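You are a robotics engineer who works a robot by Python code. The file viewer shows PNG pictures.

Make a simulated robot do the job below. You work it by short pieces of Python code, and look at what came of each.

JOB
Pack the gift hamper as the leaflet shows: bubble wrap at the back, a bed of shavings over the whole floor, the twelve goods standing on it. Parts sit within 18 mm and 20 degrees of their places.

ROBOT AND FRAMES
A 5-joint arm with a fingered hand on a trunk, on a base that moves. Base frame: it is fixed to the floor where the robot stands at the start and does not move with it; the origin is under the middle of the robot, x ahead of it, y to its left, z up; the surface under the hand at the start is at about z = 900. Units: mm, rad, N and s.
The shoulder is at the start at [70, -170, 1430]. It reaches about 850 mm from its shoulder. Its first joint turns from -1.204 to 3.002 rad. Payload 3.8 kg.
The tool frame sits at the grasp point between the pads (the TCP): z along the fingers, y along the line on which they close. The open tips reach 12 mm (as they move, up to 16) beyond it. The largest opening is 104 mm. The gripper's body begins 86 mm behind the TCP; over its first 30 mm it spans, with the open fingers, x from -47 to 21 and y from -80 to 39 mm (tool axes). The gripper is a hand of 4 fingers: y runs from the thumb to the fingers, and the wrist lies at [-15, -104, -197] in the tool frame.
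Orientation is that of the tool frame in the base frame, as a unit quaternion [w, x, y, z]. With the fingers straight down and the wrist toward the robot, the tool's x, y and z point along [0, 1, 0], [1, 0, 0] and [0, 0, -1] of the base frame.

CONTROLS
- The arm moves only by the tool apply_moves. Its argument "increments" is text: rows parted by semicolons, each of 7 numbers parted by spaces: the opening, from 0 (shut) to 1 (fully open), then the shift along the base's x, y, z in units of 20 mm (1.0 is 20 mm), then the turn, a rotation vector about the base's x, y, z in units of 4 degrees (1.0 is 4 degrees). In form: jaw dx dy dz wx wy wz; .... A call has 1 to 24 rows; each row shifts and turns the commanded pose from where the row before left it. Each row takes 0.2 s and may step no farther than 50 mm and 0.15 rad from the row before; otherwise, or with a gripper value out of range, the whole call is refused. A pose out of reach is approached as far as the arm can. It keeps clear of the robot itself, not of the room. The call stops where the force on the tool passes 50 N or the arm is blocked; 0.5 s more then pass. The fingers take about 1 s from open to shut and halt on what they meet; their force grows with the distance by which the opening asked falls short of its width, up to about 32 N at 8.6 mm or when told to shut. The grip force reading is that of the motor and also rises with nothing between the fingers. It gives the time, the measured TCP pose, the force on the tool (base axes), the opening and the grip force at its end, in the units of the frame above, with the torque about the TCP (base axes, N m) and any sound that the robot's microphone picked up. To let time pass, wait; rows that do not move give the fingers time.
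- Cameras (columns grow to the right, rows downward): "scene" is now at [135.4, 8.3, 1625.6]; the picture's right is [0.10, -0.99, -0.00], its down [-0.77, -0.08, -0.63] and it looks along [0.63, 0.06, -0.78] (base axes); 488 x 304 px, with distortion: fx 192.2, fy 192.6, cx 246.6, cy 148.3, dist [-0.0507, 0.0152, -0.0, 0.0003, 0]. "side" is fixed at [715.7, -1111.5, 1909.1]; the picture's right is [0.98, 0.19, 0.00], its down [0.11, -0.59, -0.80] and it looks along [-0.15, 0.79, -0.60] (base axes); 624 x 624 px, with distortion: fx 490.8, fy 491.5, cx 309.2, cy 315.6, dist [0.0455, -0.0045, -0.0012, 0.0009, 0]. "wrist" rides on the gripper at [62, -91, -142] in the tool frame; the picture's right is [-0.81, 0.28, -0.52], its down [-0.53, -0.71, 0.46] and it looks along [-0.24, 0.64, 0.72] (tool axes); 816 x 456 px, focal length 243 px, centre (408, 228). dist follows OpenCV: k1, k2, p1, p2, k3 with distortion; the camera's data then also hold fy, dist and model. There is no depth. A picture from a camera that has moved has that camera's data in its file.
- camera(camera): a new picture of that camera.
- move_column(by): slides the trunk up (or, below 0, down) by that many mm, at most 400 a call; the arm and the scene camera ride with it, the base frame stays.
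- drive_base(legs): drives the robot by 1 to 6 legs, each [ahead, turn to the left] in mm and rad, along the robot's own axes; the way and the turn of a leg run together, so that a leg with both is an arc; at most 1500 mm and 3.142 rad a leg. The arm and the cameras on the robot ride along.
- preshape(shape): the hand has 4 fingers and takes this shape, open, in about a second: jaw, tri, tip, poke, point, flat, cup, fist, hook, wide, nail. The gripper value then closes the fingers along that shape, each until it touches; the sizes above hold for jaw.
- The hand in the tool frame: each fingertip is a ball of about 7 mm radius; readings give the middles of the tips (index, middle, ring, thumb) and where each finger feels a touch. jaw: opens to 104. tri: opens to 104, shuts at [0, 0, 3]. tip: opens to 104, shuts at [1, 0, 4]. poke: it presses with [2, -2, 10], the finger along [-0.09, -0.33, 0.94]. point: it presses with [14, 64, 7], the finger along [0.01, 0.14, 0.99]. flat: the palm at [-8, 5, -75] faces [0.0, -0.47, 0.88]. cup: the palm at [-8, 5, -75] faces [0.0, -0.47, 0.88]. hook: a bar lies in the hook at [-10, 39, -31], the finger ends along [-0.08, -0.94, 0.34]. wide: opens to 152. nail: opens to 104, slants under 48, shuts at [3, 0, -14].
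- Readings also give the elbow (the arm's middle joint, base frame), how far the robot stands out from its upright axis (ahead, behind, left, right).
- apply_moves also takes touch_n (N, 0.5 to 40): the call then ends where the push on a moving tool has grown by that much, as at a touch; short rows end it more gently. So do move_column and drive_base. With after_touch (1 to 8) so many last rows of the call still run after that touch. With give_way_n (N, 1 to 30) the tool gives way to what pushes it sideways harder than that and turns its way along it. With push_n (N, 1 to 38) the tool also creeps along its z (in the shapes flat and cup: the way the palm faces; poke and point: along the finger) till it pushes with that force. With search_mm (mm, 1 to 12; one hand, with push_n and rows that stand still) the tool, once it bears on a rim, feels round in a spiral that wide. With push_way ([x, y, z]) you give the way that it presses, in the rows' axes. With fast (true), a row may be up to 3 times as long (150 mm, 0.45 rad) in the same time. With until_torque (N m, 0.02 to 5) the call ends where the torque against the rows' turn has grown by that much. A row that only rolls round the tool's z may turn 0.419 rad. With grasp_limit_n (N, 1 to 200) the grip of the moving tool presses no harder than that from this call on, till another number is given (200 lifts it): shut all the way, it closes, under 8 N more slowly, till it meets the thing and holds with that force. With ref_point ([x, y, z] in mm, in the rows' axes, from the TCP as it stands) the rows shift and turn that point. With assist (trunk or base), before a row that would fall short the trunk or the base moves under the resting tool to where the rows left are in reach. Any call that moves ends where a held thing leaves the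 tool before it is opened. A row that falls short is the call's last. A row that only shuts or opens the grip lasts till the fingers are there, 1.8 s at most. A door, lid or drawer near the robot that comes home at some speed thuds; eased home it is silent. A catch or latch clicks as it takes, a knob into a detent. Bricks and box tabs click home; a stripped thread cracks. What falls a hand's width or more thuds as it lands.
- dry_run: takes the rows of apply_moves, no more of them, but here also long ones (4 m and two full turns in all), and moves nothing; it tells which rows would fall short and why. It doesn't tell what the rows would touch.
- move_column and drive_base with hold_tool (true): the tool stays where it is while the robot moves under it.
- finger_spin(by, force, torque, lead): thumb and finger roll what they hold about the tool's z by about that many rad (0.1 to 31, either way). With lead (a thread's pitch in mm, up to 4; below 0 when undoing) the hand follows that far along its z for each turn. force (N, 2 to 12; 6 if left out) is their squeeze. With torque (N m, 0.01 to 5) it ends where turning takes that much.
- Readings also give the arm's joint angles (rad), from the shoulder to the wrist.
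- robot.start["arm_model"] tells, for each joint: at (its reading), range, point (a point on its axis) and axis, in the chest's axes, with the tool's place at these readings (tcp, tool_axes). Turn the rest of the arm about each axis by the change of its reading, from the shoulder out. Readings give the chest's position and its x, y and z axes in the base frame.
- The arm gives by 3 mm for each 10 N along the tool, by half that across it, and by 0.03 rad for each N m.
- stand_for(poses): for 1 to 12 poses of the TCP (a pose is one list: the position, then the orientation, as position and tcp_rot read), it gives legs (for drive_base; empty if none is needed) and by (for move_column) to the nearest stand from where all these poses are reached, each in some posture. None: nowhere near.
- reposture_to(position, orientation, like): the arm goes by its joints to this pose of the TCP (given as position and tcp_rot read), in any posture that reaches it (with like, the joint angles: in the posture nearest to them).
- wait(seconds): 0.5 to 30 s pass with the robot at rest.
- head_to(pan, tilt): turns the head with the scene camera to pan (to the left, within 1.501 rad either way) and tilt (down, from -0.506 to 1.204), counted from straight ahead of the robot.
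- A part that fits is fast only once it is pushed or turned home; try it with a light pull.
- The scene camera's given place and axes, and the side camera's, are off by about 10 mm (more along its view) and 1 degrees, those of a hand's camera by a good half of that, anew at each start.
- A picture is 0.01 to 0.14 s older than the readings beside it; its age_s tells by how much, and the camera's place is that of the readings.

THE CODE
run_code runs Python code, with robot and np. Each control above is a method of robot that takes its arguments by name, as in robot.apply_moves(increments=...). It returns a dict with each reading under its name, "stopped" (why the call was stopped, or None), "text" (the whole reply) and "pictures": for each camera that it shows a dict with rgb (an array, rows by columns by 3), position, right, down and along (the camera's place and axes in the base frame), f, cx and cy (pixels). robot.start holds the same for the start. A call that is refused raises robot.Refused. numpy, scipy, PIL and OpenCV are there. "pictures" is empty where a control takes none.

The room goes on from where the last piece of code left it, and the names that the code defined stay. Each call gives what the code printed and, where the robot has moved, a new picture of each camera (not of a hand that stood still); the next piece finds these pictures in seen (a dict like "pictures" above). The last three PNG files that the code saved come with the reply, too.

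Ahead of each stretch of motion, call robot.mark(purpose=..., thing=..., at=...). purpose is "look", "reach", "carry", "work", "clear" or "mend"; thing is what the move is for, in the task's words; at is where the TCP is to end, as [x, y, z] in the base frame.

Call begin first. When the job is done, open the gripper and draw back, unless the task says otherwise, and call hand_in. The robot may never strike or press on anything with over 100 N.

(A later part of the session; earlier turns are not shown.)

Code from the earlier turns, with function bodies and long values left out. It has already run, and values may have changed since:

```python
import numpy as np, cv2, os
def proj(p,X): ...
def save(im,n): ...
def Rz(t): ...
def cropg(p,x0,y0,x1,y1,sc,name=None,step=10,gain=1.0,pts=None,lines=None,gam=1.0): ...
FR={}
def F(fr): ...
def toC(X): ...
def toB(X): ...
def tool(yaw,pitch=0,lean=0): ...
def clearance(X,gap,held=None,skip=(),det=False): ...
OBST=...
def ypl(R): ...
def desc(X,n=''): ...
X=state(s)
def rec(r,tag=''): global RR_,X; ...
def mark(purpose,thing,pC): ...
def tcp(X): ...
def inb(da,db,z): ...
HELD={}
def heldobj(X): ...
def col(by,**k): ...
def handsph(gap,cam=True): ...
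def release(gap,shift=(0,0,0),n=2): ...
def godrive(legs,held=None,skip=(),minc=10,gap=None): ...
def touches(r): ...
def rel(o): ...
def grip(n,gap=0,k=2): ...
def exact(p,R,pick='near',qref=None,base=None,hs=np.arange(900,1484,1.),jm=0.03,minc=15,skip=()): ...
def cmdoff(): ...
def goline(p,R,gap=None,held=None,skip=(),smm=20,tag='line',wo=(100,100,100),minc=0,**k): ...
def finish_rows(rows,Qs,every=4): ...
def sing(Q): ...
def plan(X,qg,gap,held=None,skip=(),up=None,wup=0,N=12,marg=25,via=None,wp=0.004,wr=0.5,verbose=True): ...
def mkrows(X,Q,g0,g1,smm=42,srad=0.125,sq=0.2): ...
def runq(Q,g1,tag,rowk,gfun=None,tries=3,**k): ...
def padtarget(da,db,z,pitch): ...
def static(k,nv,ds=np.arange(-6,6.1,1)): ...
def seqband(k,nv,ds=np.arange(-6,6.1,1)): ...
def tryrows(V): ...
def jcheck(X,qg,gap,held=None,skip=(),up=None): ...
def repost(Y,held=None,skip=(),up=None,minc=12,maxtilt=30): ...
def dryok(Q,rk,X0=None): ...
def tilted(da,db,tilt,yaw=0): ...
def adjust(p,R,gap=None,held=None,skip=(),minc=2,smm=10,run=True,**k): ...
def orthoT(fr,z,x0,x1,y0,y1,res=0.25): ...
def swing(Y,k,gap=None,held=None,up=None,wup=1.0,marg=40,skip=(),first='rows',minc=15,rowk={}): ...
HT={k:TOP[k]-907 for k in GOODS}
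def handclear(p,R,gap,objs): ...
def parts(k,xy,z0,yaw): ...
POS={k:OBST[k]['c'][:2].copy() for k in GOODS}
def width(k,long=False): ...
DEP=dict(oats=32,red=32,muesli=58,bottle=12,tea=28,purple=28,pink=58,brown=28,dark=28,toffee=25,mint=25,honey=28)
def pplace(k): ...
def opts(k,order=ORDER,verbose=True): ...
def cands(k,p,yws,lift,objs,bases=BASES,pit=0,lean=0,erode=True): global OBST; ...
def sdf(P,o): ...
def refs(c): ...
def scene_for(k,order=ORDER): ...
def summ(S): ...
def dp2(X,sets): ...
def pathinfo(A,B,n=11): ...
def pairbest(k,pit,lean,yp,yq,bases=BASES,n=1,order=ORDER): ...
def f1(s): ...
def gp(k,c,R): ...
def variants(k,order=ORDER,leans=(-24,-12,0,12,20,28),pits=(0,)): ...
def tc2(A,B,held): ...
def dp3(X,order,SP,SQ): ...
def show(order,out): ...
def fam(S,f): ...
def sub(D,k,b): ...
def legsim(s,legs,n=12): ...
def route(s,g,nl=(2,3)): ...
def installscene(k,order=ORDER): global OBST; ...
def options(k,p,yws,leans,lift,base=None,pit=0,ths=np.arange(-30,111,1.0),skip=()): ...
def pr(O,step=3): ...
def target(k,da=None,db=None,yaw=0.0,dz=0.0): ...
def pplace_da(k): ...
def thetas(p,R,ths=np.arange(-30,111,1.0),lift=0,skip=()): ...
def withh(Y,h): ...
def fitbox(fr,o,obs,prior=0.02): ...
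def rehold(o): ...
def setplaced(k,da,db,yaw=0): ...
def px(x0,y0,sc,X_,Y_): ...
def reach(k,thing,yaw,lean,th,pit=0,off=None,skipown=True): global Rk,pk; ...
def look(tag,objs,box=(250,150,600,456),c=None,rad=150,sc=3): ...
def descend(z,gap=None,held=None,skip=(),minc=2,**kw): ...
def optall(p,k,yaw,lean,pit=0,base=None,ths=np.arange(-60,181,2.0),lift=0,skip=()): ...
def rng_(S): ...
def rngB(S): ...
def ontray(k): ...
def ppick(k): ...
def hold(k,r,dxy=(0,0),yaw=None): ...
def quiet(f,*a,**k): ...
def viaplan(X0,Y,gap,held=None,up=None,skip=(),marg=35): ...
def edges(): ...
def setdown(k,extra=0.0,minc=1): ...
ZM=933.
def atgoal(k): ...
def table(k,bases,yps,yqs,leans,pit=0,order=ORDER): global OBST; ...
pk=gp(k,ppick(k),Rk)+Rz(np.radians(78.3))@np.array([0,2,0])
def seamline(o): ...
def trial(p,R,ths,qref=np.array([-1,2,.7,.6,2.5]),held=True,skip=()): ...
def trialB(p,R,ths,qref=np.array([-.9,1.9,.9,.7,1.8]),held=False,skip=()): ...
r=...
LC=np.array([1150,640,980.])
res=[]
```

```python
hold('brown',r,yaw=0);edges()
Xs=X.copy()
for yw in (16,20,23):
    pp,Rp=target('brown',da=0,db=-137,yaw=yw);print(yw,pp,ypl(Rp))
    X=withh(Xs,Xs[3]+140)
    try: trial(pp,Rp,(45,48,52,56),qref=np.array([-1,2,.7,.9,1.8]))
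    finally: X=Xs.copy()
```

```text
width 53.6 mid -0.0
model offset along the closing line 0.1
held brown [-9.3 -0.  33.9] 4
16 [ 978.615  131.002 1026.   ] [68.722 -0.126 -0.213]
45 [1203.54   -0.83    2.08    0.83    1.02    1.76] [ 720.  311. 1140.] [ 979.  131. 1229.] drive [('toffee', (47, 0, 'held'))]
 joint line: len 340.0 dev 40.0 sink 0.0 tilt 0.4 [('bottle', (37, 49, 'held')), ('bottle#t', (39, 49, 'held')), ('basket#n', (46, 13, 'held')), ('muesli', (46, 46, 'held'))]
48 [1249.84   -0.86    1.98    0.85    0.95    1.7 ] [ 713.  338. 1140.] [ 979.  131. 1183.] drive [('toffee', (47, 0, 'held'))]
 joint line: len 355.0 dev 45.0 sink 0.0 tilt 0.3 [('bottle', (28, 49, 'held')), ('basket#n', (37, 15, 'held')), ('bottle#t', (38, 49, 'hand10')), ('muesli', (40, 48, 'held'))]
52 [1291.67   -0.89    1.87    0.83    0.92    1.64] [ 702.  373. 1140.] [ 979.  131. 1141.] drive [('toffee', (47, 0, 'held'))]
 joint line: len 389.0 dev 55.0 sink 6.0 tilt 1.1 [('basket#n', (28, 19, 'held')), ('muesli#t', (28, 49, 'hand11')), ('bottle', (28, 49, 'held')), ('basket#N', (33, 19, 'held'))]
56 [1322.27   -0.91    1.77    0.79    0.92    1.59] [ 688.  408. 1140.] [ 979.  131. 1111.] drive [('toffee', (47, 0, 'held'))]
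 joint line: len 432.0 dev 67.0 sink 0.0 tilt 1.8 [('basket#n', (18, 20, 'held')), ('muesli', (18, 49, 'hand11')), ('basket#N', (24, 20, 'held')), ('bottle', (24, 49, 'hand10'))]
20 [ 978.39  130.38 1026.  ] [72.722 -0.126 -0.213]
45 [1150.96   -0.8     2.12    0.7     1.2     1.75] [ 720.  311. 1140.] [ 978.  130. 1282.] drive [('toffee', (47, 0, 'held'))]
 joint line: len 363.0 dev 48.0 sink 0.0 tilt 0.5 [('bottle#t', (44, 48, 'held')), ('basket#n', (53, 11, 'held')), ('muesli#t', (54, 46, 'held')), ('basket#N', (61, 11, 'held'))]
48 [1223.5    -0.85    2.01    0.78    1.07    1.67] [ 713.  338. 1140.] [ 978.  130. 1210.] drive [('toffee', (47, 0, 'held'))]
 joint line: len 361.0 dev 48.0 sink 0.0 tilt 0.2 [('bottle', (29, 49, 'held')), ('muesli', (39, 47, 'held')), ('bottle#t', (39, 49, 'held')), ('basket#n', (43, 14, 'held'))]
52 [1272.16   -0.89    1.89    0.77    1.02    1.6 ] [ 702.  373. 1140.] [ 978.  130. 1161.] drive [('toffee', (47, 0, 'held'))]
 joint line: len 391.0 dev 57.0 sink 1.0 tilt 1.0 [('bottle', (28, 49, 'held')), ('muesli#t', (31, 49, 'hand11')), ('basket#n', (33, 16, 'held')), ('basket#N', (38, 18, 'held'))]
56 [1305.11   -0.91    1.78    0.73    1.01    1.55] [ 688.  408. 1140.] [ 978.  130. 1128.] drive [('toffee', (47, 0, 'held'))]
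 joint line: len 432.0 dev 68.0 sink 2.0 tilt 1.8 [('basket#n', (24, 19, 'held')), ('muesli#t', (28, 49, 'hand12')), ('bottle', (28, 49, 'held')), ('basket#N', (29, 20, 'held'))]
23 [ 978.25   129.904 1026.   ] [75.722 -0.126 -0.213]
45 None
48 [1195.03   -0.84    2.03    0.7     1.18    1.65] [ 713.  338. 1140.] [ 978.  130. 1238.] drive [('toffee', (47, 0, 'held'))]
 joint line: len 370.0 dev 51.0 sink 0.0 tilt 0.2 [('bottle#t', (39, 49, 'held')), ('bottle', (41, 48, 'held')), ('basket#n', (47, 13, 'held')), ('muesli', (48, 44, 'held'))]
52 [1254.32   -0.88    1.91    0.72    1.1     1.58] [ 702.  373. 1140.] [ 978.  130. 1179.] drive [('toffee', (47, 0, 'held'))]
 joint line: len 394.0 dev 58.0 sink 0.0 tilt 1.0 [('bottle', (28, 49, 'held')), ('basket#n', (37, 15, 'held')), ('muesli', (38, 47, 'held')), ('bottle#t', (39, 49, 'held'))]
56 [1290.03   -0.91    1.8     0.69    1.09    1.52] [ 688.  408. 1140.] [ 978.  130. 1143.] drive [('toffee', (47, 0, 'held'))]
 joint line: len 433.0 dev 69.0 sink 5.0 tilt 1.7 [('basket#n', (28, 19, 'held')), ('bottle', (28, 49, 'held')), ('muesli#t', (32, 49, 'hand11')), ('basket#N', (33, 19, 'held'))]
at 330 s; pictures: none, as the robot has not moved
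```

```python
pp,Rp=target('brown',da=1,db=-137,yaw=18)
mark('carry','brown tin',pp)
r=col(140)
T=touches(r);assert T[3] is not None and r['finger_gap']>40
godrive([[0,np.radians(50.5)-X[2]]],held=HELD['S'])
Y=exact(pp,Rp,qref=np.array([-.88,1.9,.8,1.0,1.65]),minc=3);desc(Y,'over')
repost(Y,held=HELD['S'],up=HELD['up'],minc=12)
o=heldobj(X);print(rel(o))
def footof(o,z): 
    f=dict(o);f['c']=np.r_[o['c'][:2],z+0.5];f['h']=np.r_[o['h'][:2],0.5];return f
look('80',[o,footof(o,ZM),OBST['muesli'],OBST['bottle']],c=o['c']-[0,0,60],rad=220)
```

```text
col t 332.0 stop None tcpC [ 582.6 -177.2 1138.5] ypl [52.  -0.   0.1] F [-0.5  0.2 -2.2] gap 46.7 gf 14.0 base [199.5 194.4] -11.53 h 1406.3 q [-0.71  2.24  1.89  0.44  1.39] ['touch: [[4.3, 25.9, 4.1], [-11.4, 27.1, 4.8], [-24.1, 22.2, -0.7], [-1.0, -26.7, 3.7]]']
 drive [[0.0, 1.08]] a max 199.0 [('toffee', (45, 0, 'held')), ('honey#t', (60, 1, 'held')), ('tea', (65, 0, 'held'))]
drive t 335.5 stop None tcpC [ 706.4  364.7 1138.8] ypl [114.8  -0.    0. ] F [-0.1  0.5 -2.2] gap 46.5 gf 14.0 base [200.3 195.1] 51.08 h 1405.7 q [-0.71  2.24  1.89  0.44  1.39] ['touch: [[2.7, 26.2, 4.7], [-10.9, 27.0, 3.4], [-23.7, 21.9, 0.9], [-0.6, -27.7, 3.1]]']
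over base [200. 195.] 51.1 h 1275.0 q [-0.89  1.9   0.81  0.97  1.63] tcp [ 979.4  130.5 1026.1] ypl [70.7 -0.1 -0.2] elbow [ 691.   23. 1322.]
 joint line: len 381.0 dev 53.0 sink 1.0 tilt 0.9 [('bottle', (27, 49, 'held')), ('muesli#t', (29, 49, 'hand11')), ('basket#n', (31, 16, 'held')), ('basket#N', (36, 18, 'held'))]
repost t 338.7 stop None tcpC [ 979.3  130.5 1156.3] ypl [71.  -0.4 -0.4] F [ 0.6  0.6 -1.9] gap 45.7 gf 14.4 base [201.  194.2] 51.06 h 1409.1 q [-0.89  1.9   0.82  0.96  1.62] ['touch: [[4.0, 24.5, 3.9], [-12.0, 27.0, 3.5], [-24.7, 22.4, 0.5], [-1.1, -26.7, 3.2]]']
   off by [-0.1 -0.  -0.8] [-0.   -0.    0.01 -0.02 -0.01]
(array([   1. , -137.3, 1122.5]), array([-0.3, -0.2, 18.2]))
s80 crop 406 265 4
at 339 s; pictures: scene, wrist, side, b.png, a.png
```

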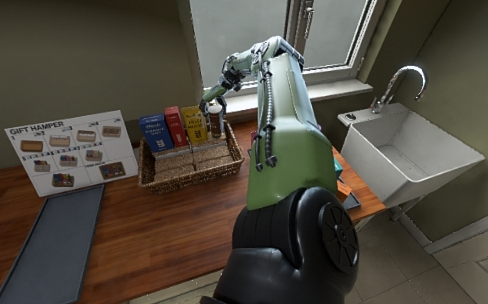

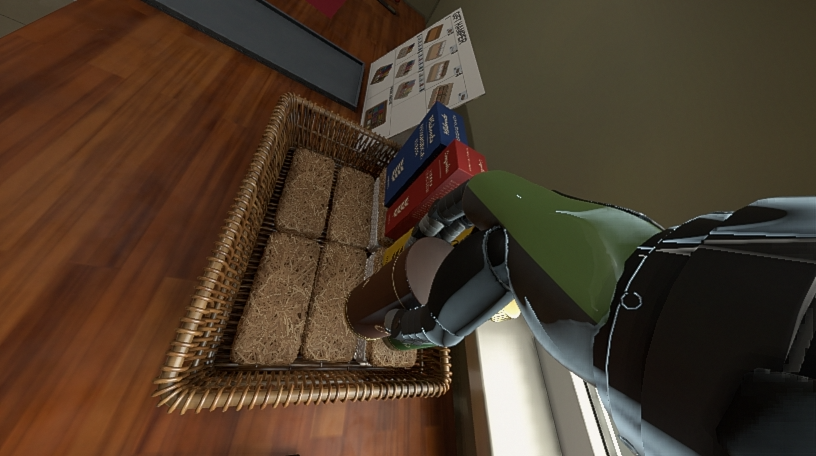

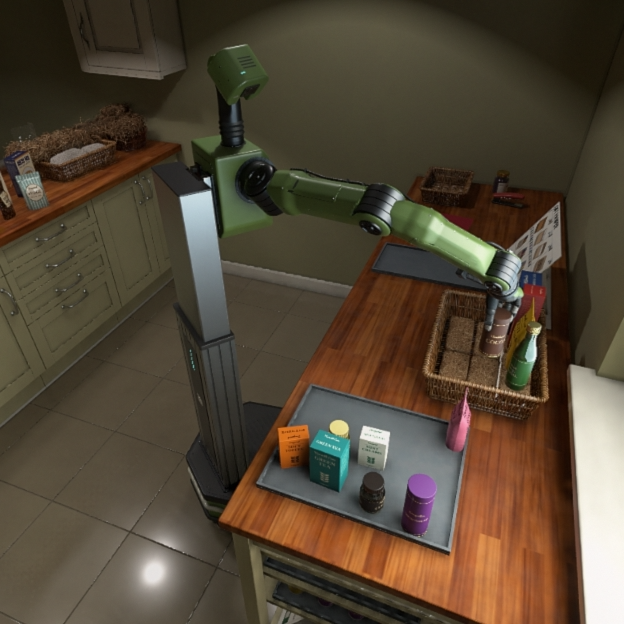

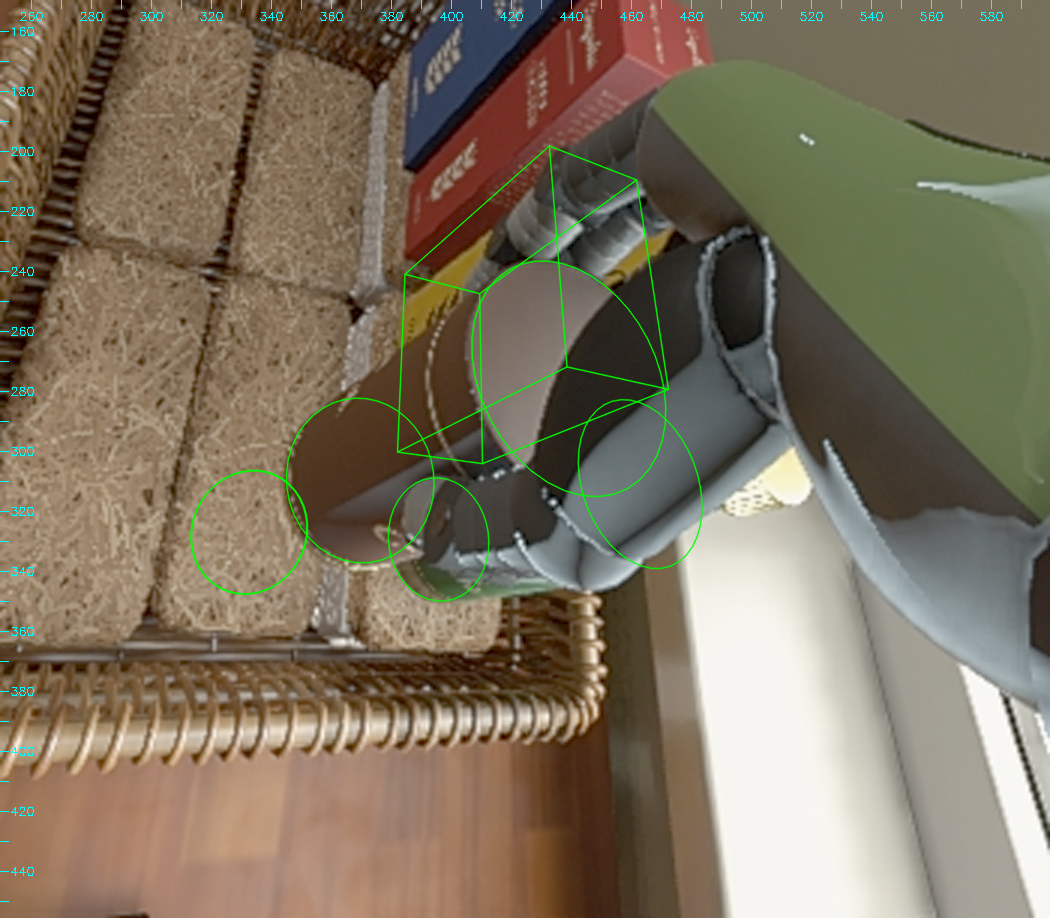

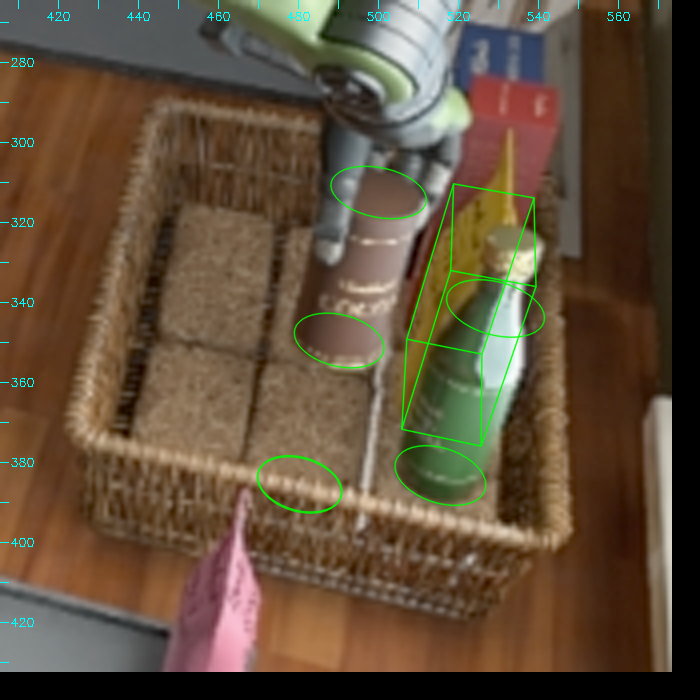

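```python
r=setdown('brown',extra=0.0,minc=5)
o=heldobj(X)
look('81',[o,OBST['muesli'],OBST['bottle']],c=o['c'],rad=200)
```

```text
down [('bottle', (14, 13, 'hand20')), ('bw1', (15, 13, 'held')), ('muesli', (15, 9, 'hand12')), ('basket#R', (24, 13, 'held'))]
col t 340.8 stop None tcpC [ 979.   130.8 1027.5] ypl [70.8 -0.3 -0.3] F [-0.4  0.4 -1.9] gap 45.9 gf 14.4 base [200.  194.1] 51.06 h 1276.8 q [-0.89  1.91  0.82  0.97  1.63] ['touch: [[4.2, 24.6, 4.0], [-10.8, 28.0, 3.6], [-24.2, 22.1, 0.1], [-2.0, -26.7, 3.1]]']
bottom 934.5 (array([   0.5, -137. ,  993.6]), array([-0.2, -0. , 18.1])) Fz -1.9
s81 crop 410 295 4
at 341 s; pictures: scene, wrist, side, b.png, a.png
```

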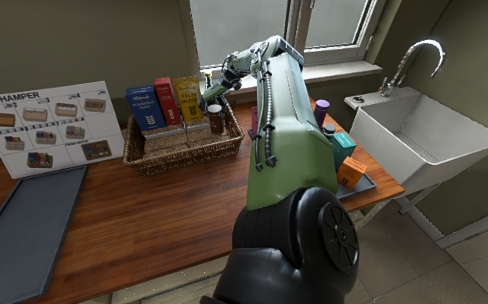

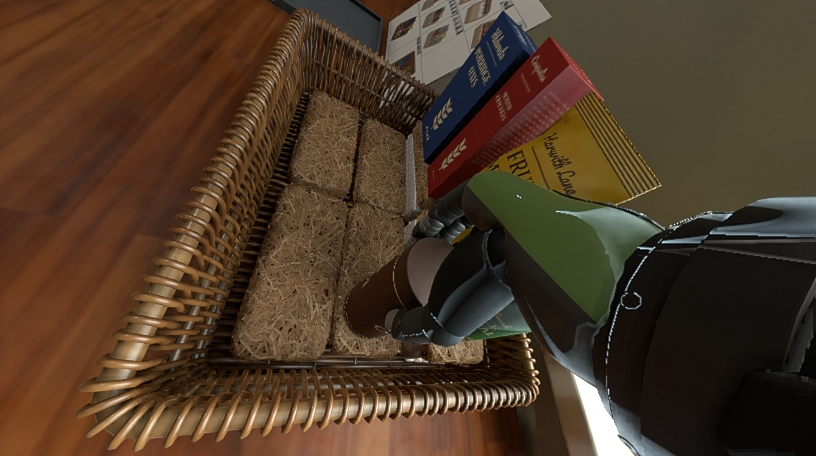

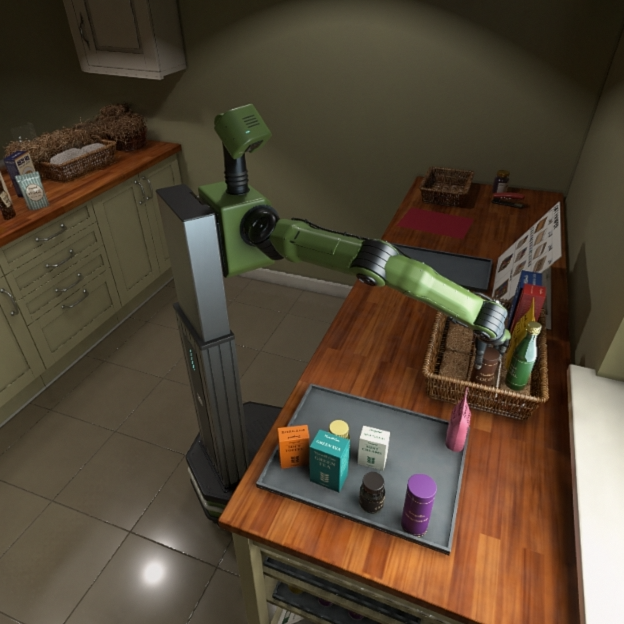

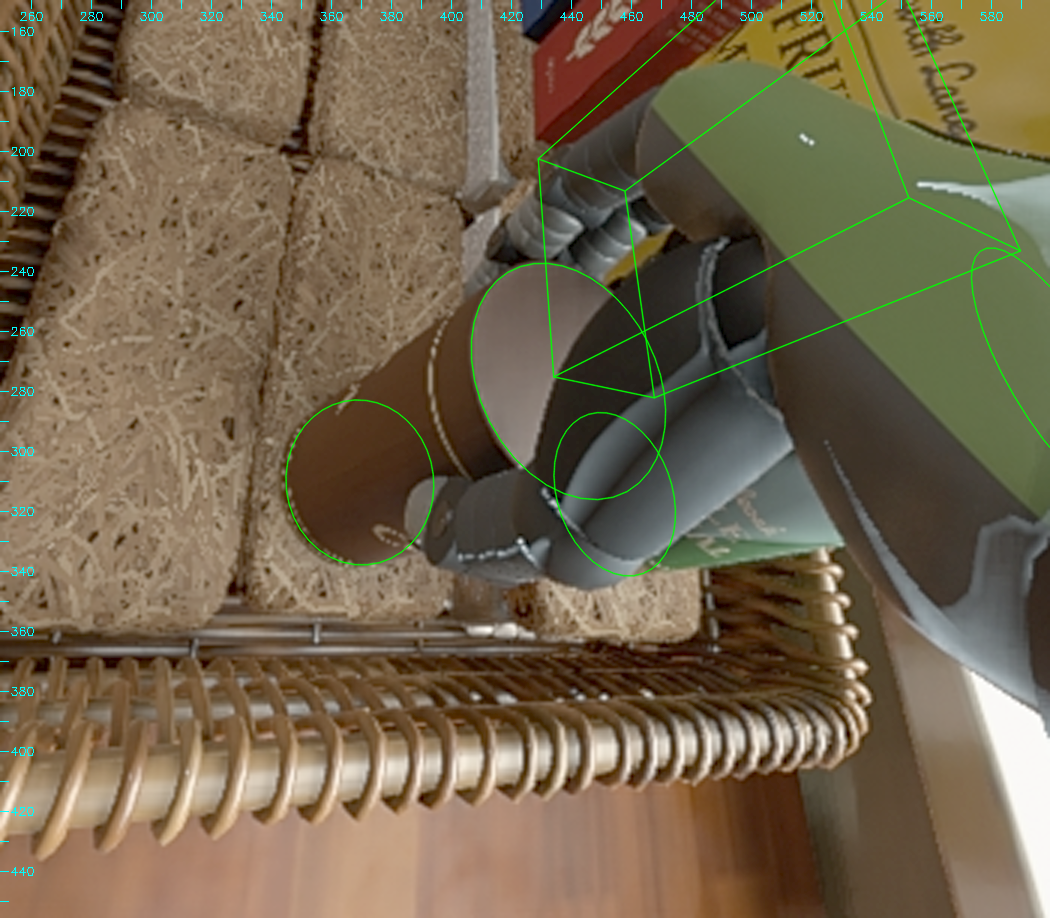

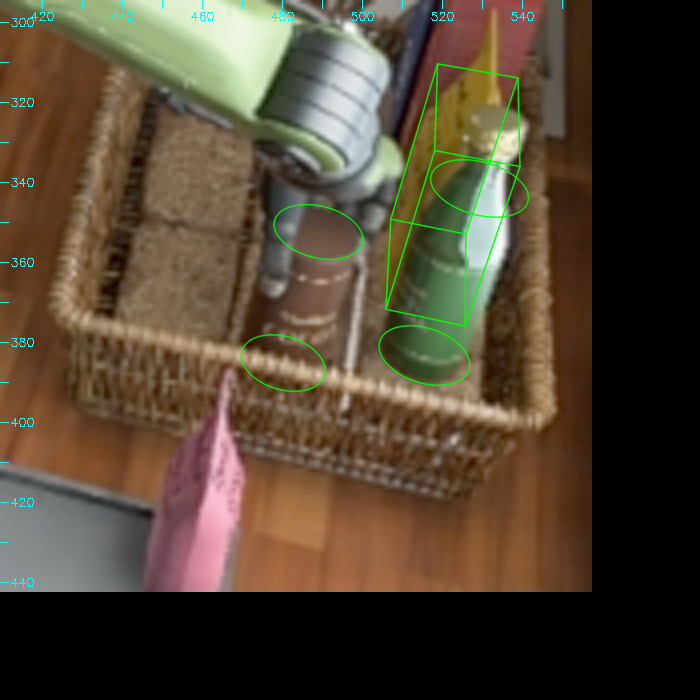

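```python
r=col(-3)
o=heldobj(X);print(rel(o),o['c'][2]-HT['brown']/2,r['force'])
for g in (62,70,75): print(g,clearance(np.linspace(X,withh(X,X[3]+120),10),g,None,(),True)[:3])
setplaced('brown',1,-137,0)
table('pink',[(X[0],X[1]),(200,260),(200,320)],[-1],[0],[12,16,20,24,28])
table('purple',[(X[0],X[1]),(200,260),(200,320)],[0,15,30],[60,75,90],[-12,-6,0])
```

```text
col t 341.4 stop None tcpC [ 978.5  131.4 1024.5] ypl [70.9 -0.3 -0.2] F [-0.1 -0.4  0.1] gap 45.9 gf 14.0 base [199.3 195. ] 51.06 h 1273.4 q [-0.89  1.91  0.81  0.97  1.63] ['touch: [[3.6, 24.9, 4.9], [-10.6, 27.6, 4.4], [-25.3, 22.4, -0.1], [-2.4, -27.4, 3.1]]']
(array([  -0. , -136.4,  990.6]), array([-0.1,  0. , 18. ])) 931.5050483404865 [-0.2, -0.4, 0.1]
62 [('muesli', (14, 0, 'hand12')), ('bottle', (15, 0, 'hand20')), ('muesli#t', (25, 4, 'hand12'))]
70 [('muesli', (13, 0, 'hand12')), ('bottle', (15, 0, 'hand20')), ('muesli#t', (25, 4, 'hand12'))]
75 [('muesli', (13, 0, 'hand12')), ('bottle', (15, 0, 'hand20')), ('muesli#t', (24, 4, 'hand12'))]
pink lean 12 pit 0 clear pick [142.1] place [1.9]
    b (np.float64(199.3486823312545), np.float64(195.01112892145605)) pick -1:14..37 | place 0:-
    b (200, 260) pick -1:12..40 | place 0:-
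    b (200, 320) pick -1:16..53 | place 0:29..45
pink lean 16 pit 0 clear pick [135.2] place [1.9]
    b (np.float64(199.3486823312545), np.float64(195.01112892145605)) pick -1:14..39 | place 0:-
    b (200, 260) pick -1:14..41 | place 0:40..50
    b (200, 320) pick -1:20..51 | place 0:29..48
pink lean 20 pit 0 clear pick [128.3] place [1.9]
    b (np.float64(199.3486823312545), np.float64(195.01112892145605)) pick -1:16..41 | place 0:50..55
    b (200, 260) pick -1:17..40 | place 0:38..52
    b (200, 320) pick -1:23..48 | place 0:29..50
pink lean 24 pit 0 clear pick [121.2] place [1.9]
    b (np.float64(199.3486823312545), np.float64(195.01112892145605)) pick -1:18..41 | place 0:47..57
    b (200, 260) pick -1:20..48 | place 0:37..53
    b (200, 320) pick -1:27..40 | place 0:29..51
pink lean 28 pit 0 clear pick [114.1] place [1.9]
    b (np.float64(199.3486823312545), np.float64(195.01112892145605)) pick -1:20..40 | place 0:46..58
    b (200, 260) pick -1:22..53 | place 0:37..54
    b (200, 320) pick -1:31..41 | place 0:31..50
purple lean -12 pit 0 clear pick [31.9, 33.6, 39.3] place [7.3, 9.6, 3.6]
    b (np.float64(199.3486823312545), np.float64(195.01112892145605)) pick 0:- 15:8..45 30:20..36 | place 60:43..62 75:46..66 90:52..71
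    b (200, 260) pick 0:- 15:- 30:- | place 60:38..58 75:42..61 90:48..66
    b (200, 320) pick 0:- 15:- 30:- | place 60:34..54 75:39..58 90:45..64
purple lean -6 pit 0 clear pick [32.4, 34.1, 39.7] place [6.2, 8.9, 3.6]
    b (np.float64(199.3486823312545), np.float64(195.01112892145605)) pick 0:5..47 15:17..37 30:- | place 60:44..65 75:50..69 90:56..75
    b (200, 260) pick 0:- 15:- 30:- | place 60:40..59 75:46..65 90:52..76
    b (200, 320) pick 0:- 15:- 30:- | place 60:37..56 75:43..62 90:50..76
purple lean 0 pit 0 clear pick [33.0, 34.6, 40.1] place [2.9, 7.3, 3.7]
    b (np.float64(199.3486823312545), np.float64(195.01112892145605)) pick 0:13..37 15:- 30:- | place 60:47..68 75:54..74 90:63..80
    b (200, 260) pick 0:- 15:- 30:- | place 60:43..63 75:50..70 90:59..75
    b (200, 320) pick 0:- 15:- 30:- | place 60:41..59 75:47..72 90:58..69
at 341 s; pictures: scene, wrist, side
```

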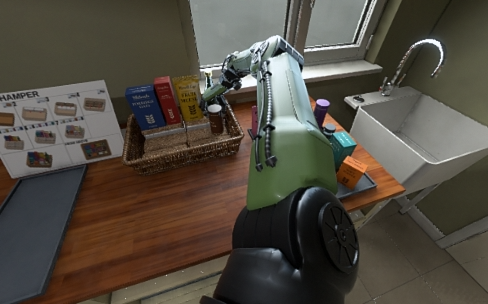

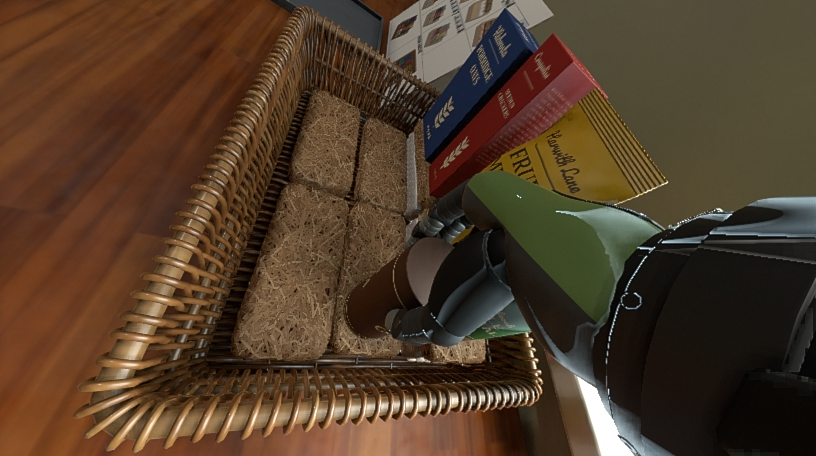

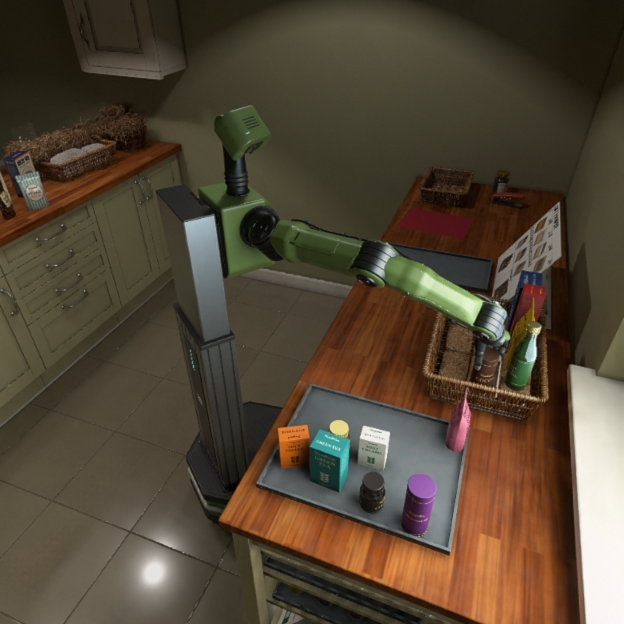

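```python
print(handsph(36).round(0))
p=F('s70');save(cropg(p,495,285,555,385,10,gam=0.7),'a.png')
p=F('w77');save(cropg(p,250,200,380,350,6,gam=0.6),'b.png')
p=F('w72');save(cropg(p,280,125,370,250,7,gam=0.6),'c.png')
```

```text
[[   6.   26.    3.    7.]
 [   6.   40.   -4.    8.]
 [   6.   48.  -35.    9.]
 [   6.   39.  -54.   10.]
 [   6.   31.  -74.   10.]
 [ -11.   26.    4.    7.]
 [ -11.   40.   -3.    8.]
 [ -11.   49.  -35.    9.]
 [ -11.   40.  -54.   10.]
 [ -11.   31.  -74.   10.]
 [ -28.   26.    0.    7.]
 [ -28.   38.   -7.    8.]
 [ -28.   44.  -35.    9.]
 [ -28.   37.  -54.   10.]
 [ -28.   31.  -74.   10.]
 [   0.  -24.    2.    8.]
 [   0.  -27.  -13.    8.]
 [   0.  -31.  -32.    9.]
 [   0.  -35.  -50.   11.]
 [   2.  -40.  -80.   17.]
 [ -28.   17.  -86.   19.]
 [ -28.  -10. -102.   19.]
 [ -28.  -35. -114.   19.]
 [ -28.  -58. -124.   19.]
 [   3.   17.  -86.   19.]
 [   3.  -10. -102.   19.]
 [   3.  -35. -114.   19.]
 [   3.  -58. -124.   19.]
 [ -15.  -72. -153.   40.]
 [  62.  -91. -142.   22.]]
at 341 s; pictures: a.png, b.png, c.png
```

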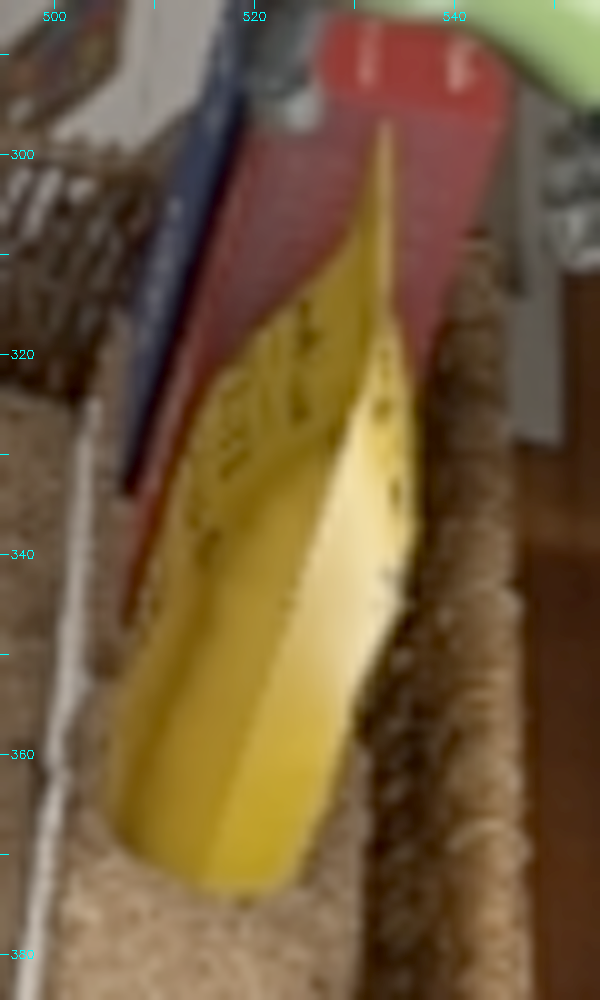

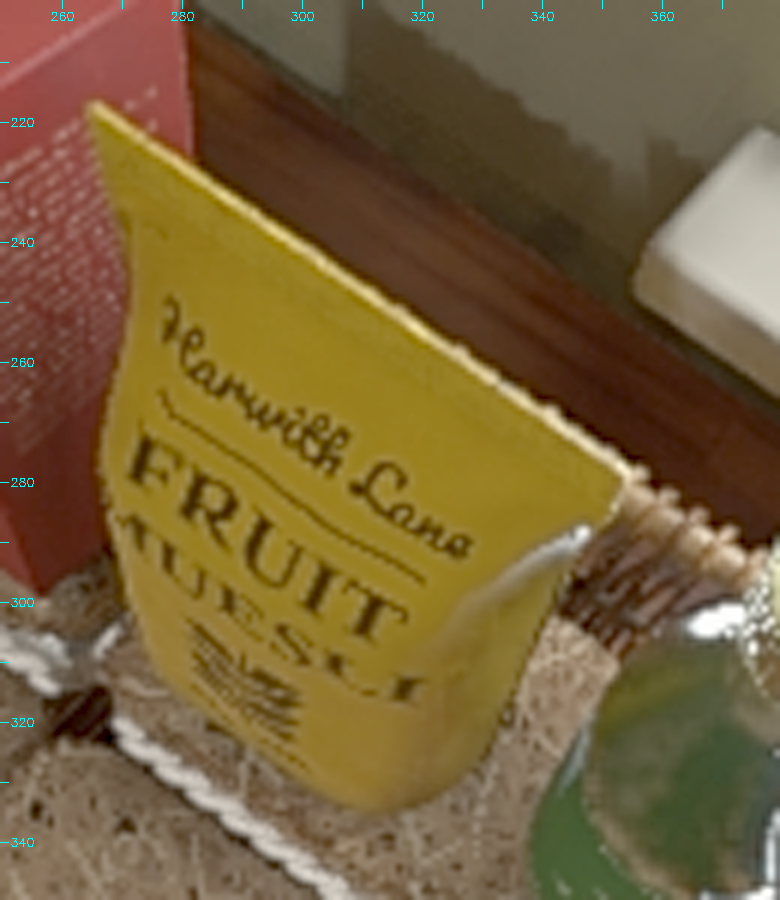

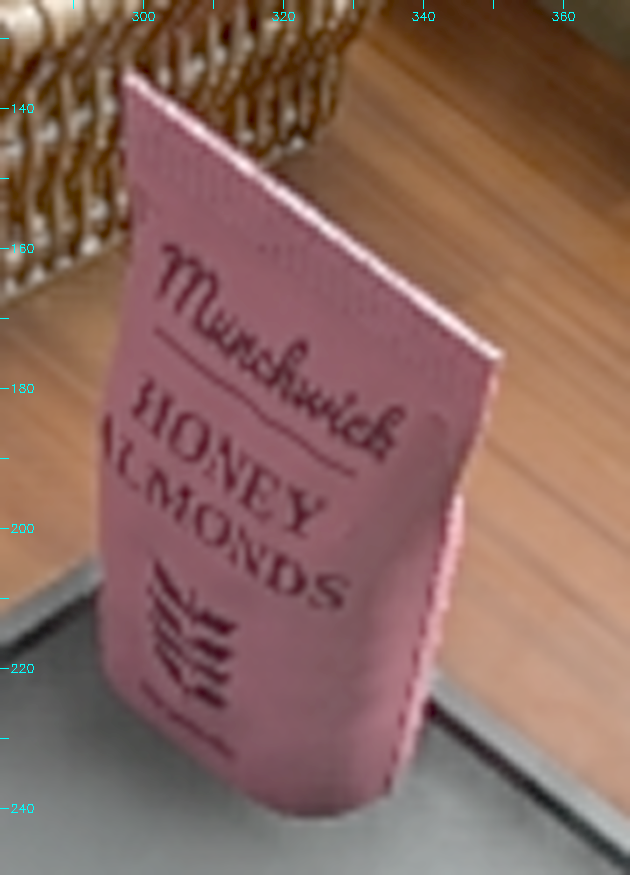

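```python
DEP['pink']=11;ZM=932.0
for ln in (16,20,24,28):
    R_=tool(-1,0,ln);p_=gp('pink',ppick('pink'),R_);S=thetas(p_,R_,skip=('pink','pink#t'))
    print(ln,'pick',np.degrees(S[[0,-1],2]).round(),S[[0,len(S)//2,-1],3:].round(2).tolist())
    R2=tool(0.7,0,ln);p2=gp('pink',inb(-2,-49,ZM+HT['pink']-11),R2);S=thetas(p2,R2)
    if len(S): print('   place',np.degrees(S[[0,-1],2]).round(),S[[0,len(S)//2,-1],3:].round(2).tolist(),handclear(p2,R2,20,OBST))
```

```text
16 pick [14. 56.] [[1131.8, -0.8, 2.52, 1.06, 0.61, 2.9], [1354.5, -0.94, 1.95, 1.19, 0.23, 2.57], [1482.99, -0.87, 1.31, 0.79, 0.37, 2.25]]
   place [60. 65.] [[1461.62, -1.11, 1.82, 1.24, -0.1, 2.85], [1472.97, -1.09, 1.73, 1.22, -0.1, 2.8], [1480.69, -1.08, 1.67, 1.2, -0.09, 2.77]] (6.8, 'muesli', 7)
20 pick [16. 58.] [[1116.22, -0.75, 2.44, 1.05, 0.66, 2.9], [1369.52, -0.89, 1.79, 1.13, 0.29, 2.5], [1483.97, -0.8, 1.24, 0.66, 0.5, 2.24]]
   place [49. 64.] [[1399.33, -1.05, 2.07, 1.32, -0.06, 2.96], [1438.55, -1.03, 1.83, 1.27, -0.07, 2.83], [1472.45, -1.0, 1.62, 1.2, -0.05, 2.72]] (6.8, 'muesli', 7)
24 pick [18. 64.] [[1108.58, -0.71, 2.37, 1.04, 0.7, 2.89], [1379.98, -0.84, 1.67, 1.06, 0.37, 2.46], [1479.6, -0.71, 1.13, 0.35, 0.76, 2.22]]
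   place [47. 66.] [[1368.68, -0.96, 2.07, 1.34, -0.01, 2.95], [1417.72, -0.95, 1.82, 1.3, -0.04, 2.81], [1482.24, -0.89, 1.48, 1.14, 0.01, 2.61]] (6.8, 'muesli', 7)
28 pick [20. 62.] [[1109.44, -0.67, 2.29, 1.03, 0.72, 2.88], [1369.73, -0.8, 1.64, 1.03, 0.45, 2.46], [1464.92, -0.69, 1.15, 0.34, 0.82, 2.25]]
   place [46. 65.] [[1343.05, -0.88, 2.05, 1.36, 0.03, 2.94], [1401.87, -0.88, 1.79, 1.3, -0.0, 2.79], [1477.28, -0.81, 1.44, 1.12, 0.06, 2.57]] (6.8, 'muesli', 7)
at 341 s; pictures: none, as the robot has not moved
```

```python
mark('clear','brown tin',tcp(X)+[0,0,90])
release(64)
HELD.clear();setplaced('brown',0.5,-136.5,0)
col(90)
look('82',[OBST['brown'],OBST['muesli'],OBST['bottle']],c=OBST['brown']['c'],rad=200)
R_=tool(-1,0,24);p_=gp('pink',ppick('pink'),R_)
trial(p_,R_,(24,26,28,30,32),qref=np.array([-.85,2,1.1,.4,2.6]),held=False,skip=('pink','pink#t'))
```

```text
open t 342.7 stop None tcpC [ 978.8  130.1 1023.2] ypl [70.6 -0.3 -0.2] F [ 0.6 -0.8  0.5] gap 63.4 gf 0.1 base [200.4 194.1] 51.06 h 1273.9 q [-0.89  1.9   0.82  0.96  1.63] ['mean force: [-0.39, -0.04, 0.42]', "joints allow a turn about the tool's z of: [0.0, 0.0]"]
col t 344.3 stop None tcpC [ 978.7  130.1 1113.1] ypl [70.6 -0.2 -0.1] F [ 0.2  0.  -0.1] gap 63.4 gf 0.1 base [199.7 193.4] 51.06 h 1362.4 q [-0.89  1.91  0.82  0.97  1.63] []
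s82 crop 411 296 4
24 [1239.25   -0.79    2.13    1.17    0.44    2.73] [ 865. -217. 1113.] [ 946.  -57. 1167.] drive [('bottle', (16, 1, 'hand11'))]
 joint line: len 189.0 dev 6.0 sink 0.0 tilt None [('pink#t', (78, 20, 'hand0')), ('purple', (89, 0, 'hand15')), ('mint', (112, 0, 'hand15')), ('dark#t', (121, 0, 'hand15'))]
26 [1264.77   -0.81    2.06    1.18    0.41    2.68] [ 879. -194. 1113.] [ 946.  -57. 1141.] drive [('bottle', (17, 1, 'hand11'))]
 joint line: len 156.0 dev 5.0 sink 0.0 tilt None [('pink#t', (63, 27, 'hand5')), ('purple', (98, 0, 'hand15')), ('pink', (111, 23, 'hand5')), ('mint', (113, 0, 'hand15'))]
28 [1287.16   -0.82    2.      1.17    0.39    2.64] [ 892. -170. 1113.] [ 946.  -57. 1119.] drive [('bottle', (17, 1, 'hand11'))]
 joint line: len 127.0 dev 5.0 sink 3.0 tilt None [('pink#t', (48, 27, 'hand5')), ('pink', (98, 27, 'hand5')), ('purple', (113, 0, 'hand15')), ('mint', (120, 0, 'hand15'))]
30 [1307.29   -0.83    1.94    1.16    0.37    2.61] [ 904. -146. 1113.] [ 947.  -57. 1099.] drive [('bottle', (17, 2, 'hand11'))]
 joint line: len 101.0 dev 5.0 sink 1.0 tilt None [('pink#t', (37, 32, 'hand5')), ('pink', (81, 49, 'hand10')), ('basket#r', (126, 49, 'hand0')), ('mint', (126, 7, 'hand15'))]
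32 [1325.7    -0.84    1.87    1.15    0.36    2.57] [ 915. -121. 1113.] [ 947.  -57. 1080.] drive [('bottle', (17, 2, 'hand11'))]
 joint line: len 80.0 dev 5.0 sink 0.0 tilt None [('pink#t', (25, 49, 'hand10')), ('pink', (63, 49, 'hand10')), ('basket#r', (114, 49, 'hand0')), ('basket#R', (124, 49, 'hand0'))]
at 344 s; pictures: scene, wrist, side, b.png, a.png
```

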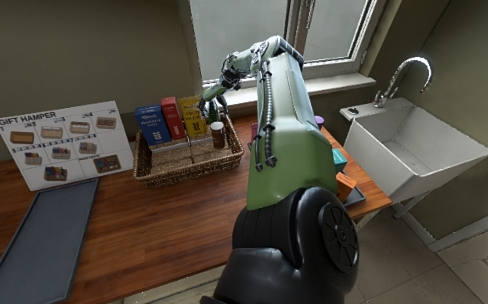

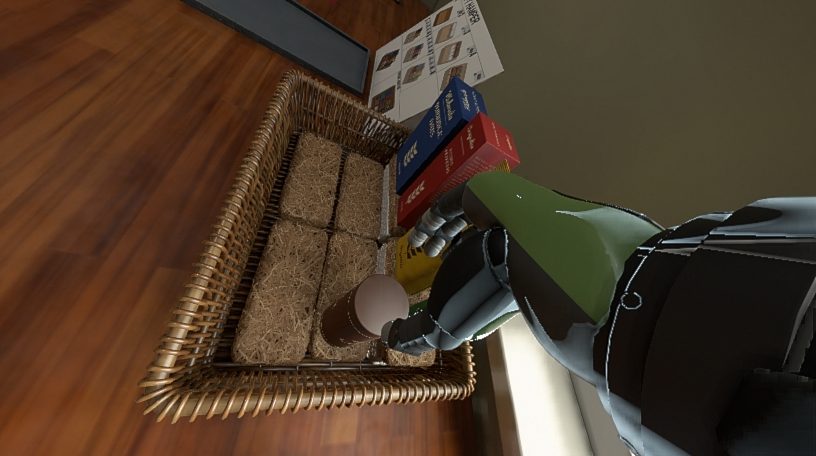

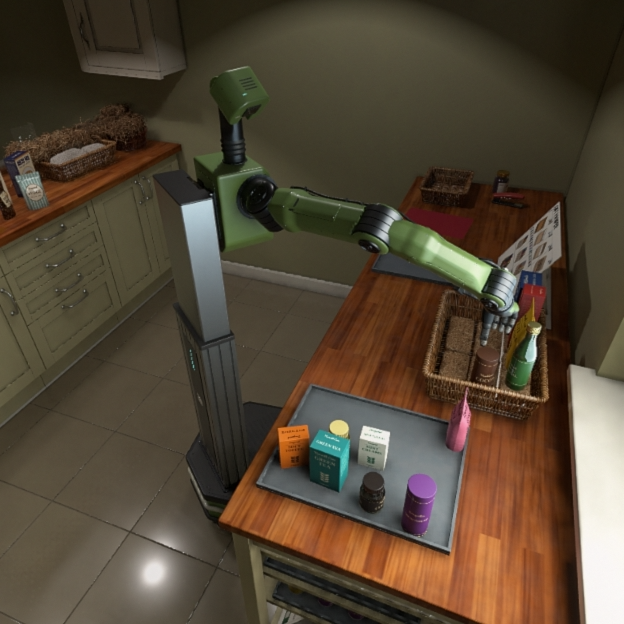

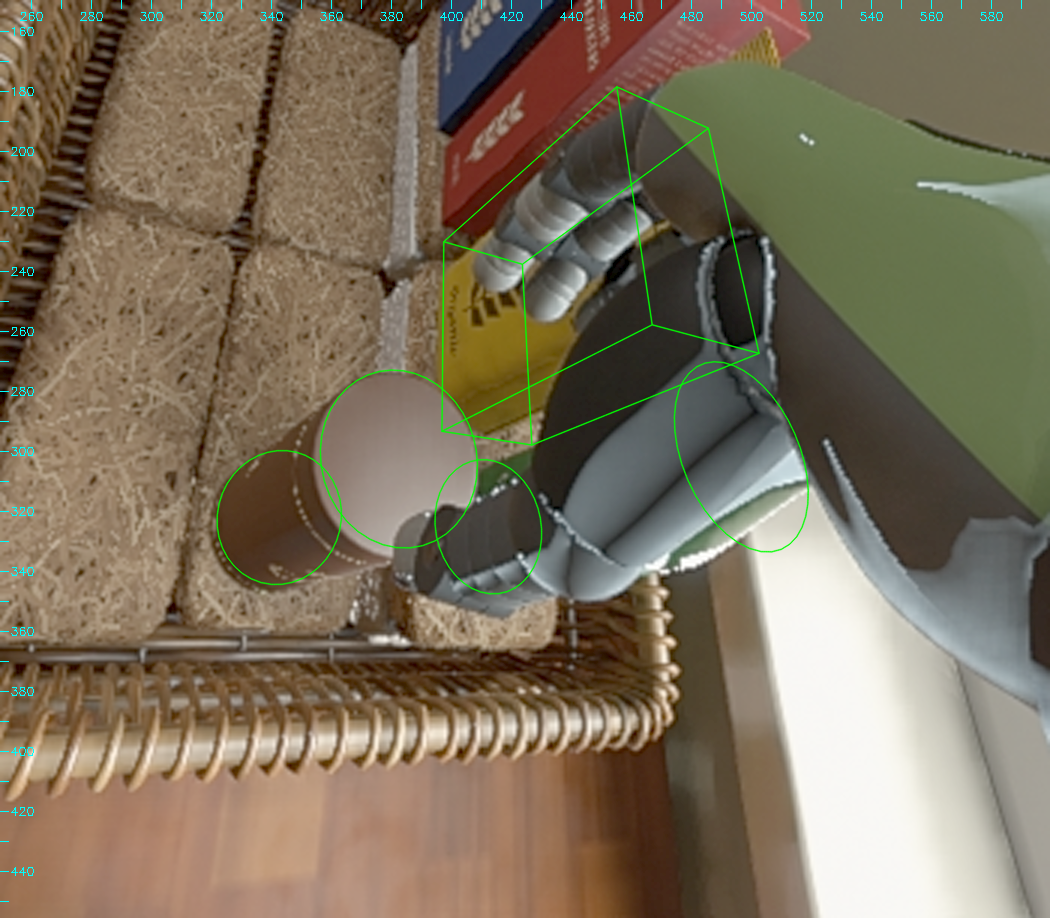

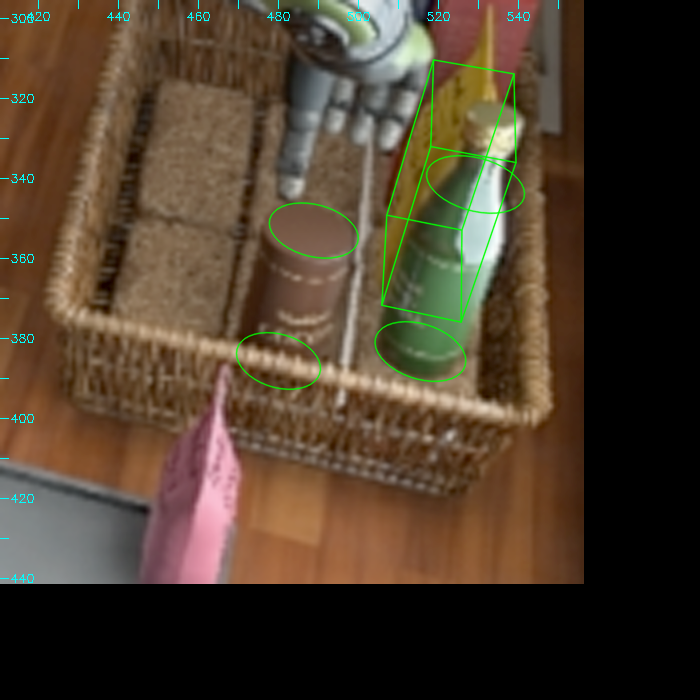

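```python
k='pink'
reach('pink','pink pouch',-1,24,30)
print(pk)
seal=np.array([np.r_[POS['pink']+Rz(np.radians(-1))[:2,:2]@[0,s*40],907+HT['pink']] for s in (-1,1)])
look('83',[OBST['pink'],seal],c=OBST['pink']['c']+[0,0,50],rad=160,box=(300,200,520,400),sc=5)
```

```text
drive [[0.0, -0.37]] a max 200.0 [('bottle', (17, 2, 'hand11')), ('muesli', (18, 0, 'hand11')), ('muesli#t', (25, 0, 'hand12'))]
drive t 346.0 stop None tcpC [ 902.1 -147.8 1115.2] ypl [49.4 -0.3 -0.1] F [ 0.3 -0.8  0.9] gap 63.4 gf 0.1 base [199.9 195.9] 29.65 h 1364.1 q [-0.89  1.91  0.81  0.97  1.63] []
pick base [200. 196.] 29.7 h 1304.0 q [-0.83  1.94  1.16  0.38  2.61] tcp [ 946.5  -56.5 1043.5] ypl [-1. -0. 24.] elbow [ 597. -137. 1366.]
 joint line: len 103.0 dev 5.0 sink 1.0 tilt None [('pink#t', (41, 31, 'hand5')), ('pink', (86, 49, 'hand10')), ('mint', (127, 6, 'hand15')), ('basket#r', (129, 49, 'hand0'))]
repost t 347.9 stop None tcpC [ 947.7  -55.2 1103.6] ypl [-0.9  0.  23.9] F [0.3 0.1 0.7] gap 63.4 gf 0.1 base [199.7 194.1] 29.69 h 1362.9 q [-0.83  1.95  1.16  0.38  2.61] []
   off by [1.2 1.3 0. ] [-0.    0.01  0.   -0.01  0.  ]
[ 946.627  -56.48  1043.461]
s83 crop 396 346 5
at 348 s; pictures: scene, wrist, side, b.png, a.png
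```

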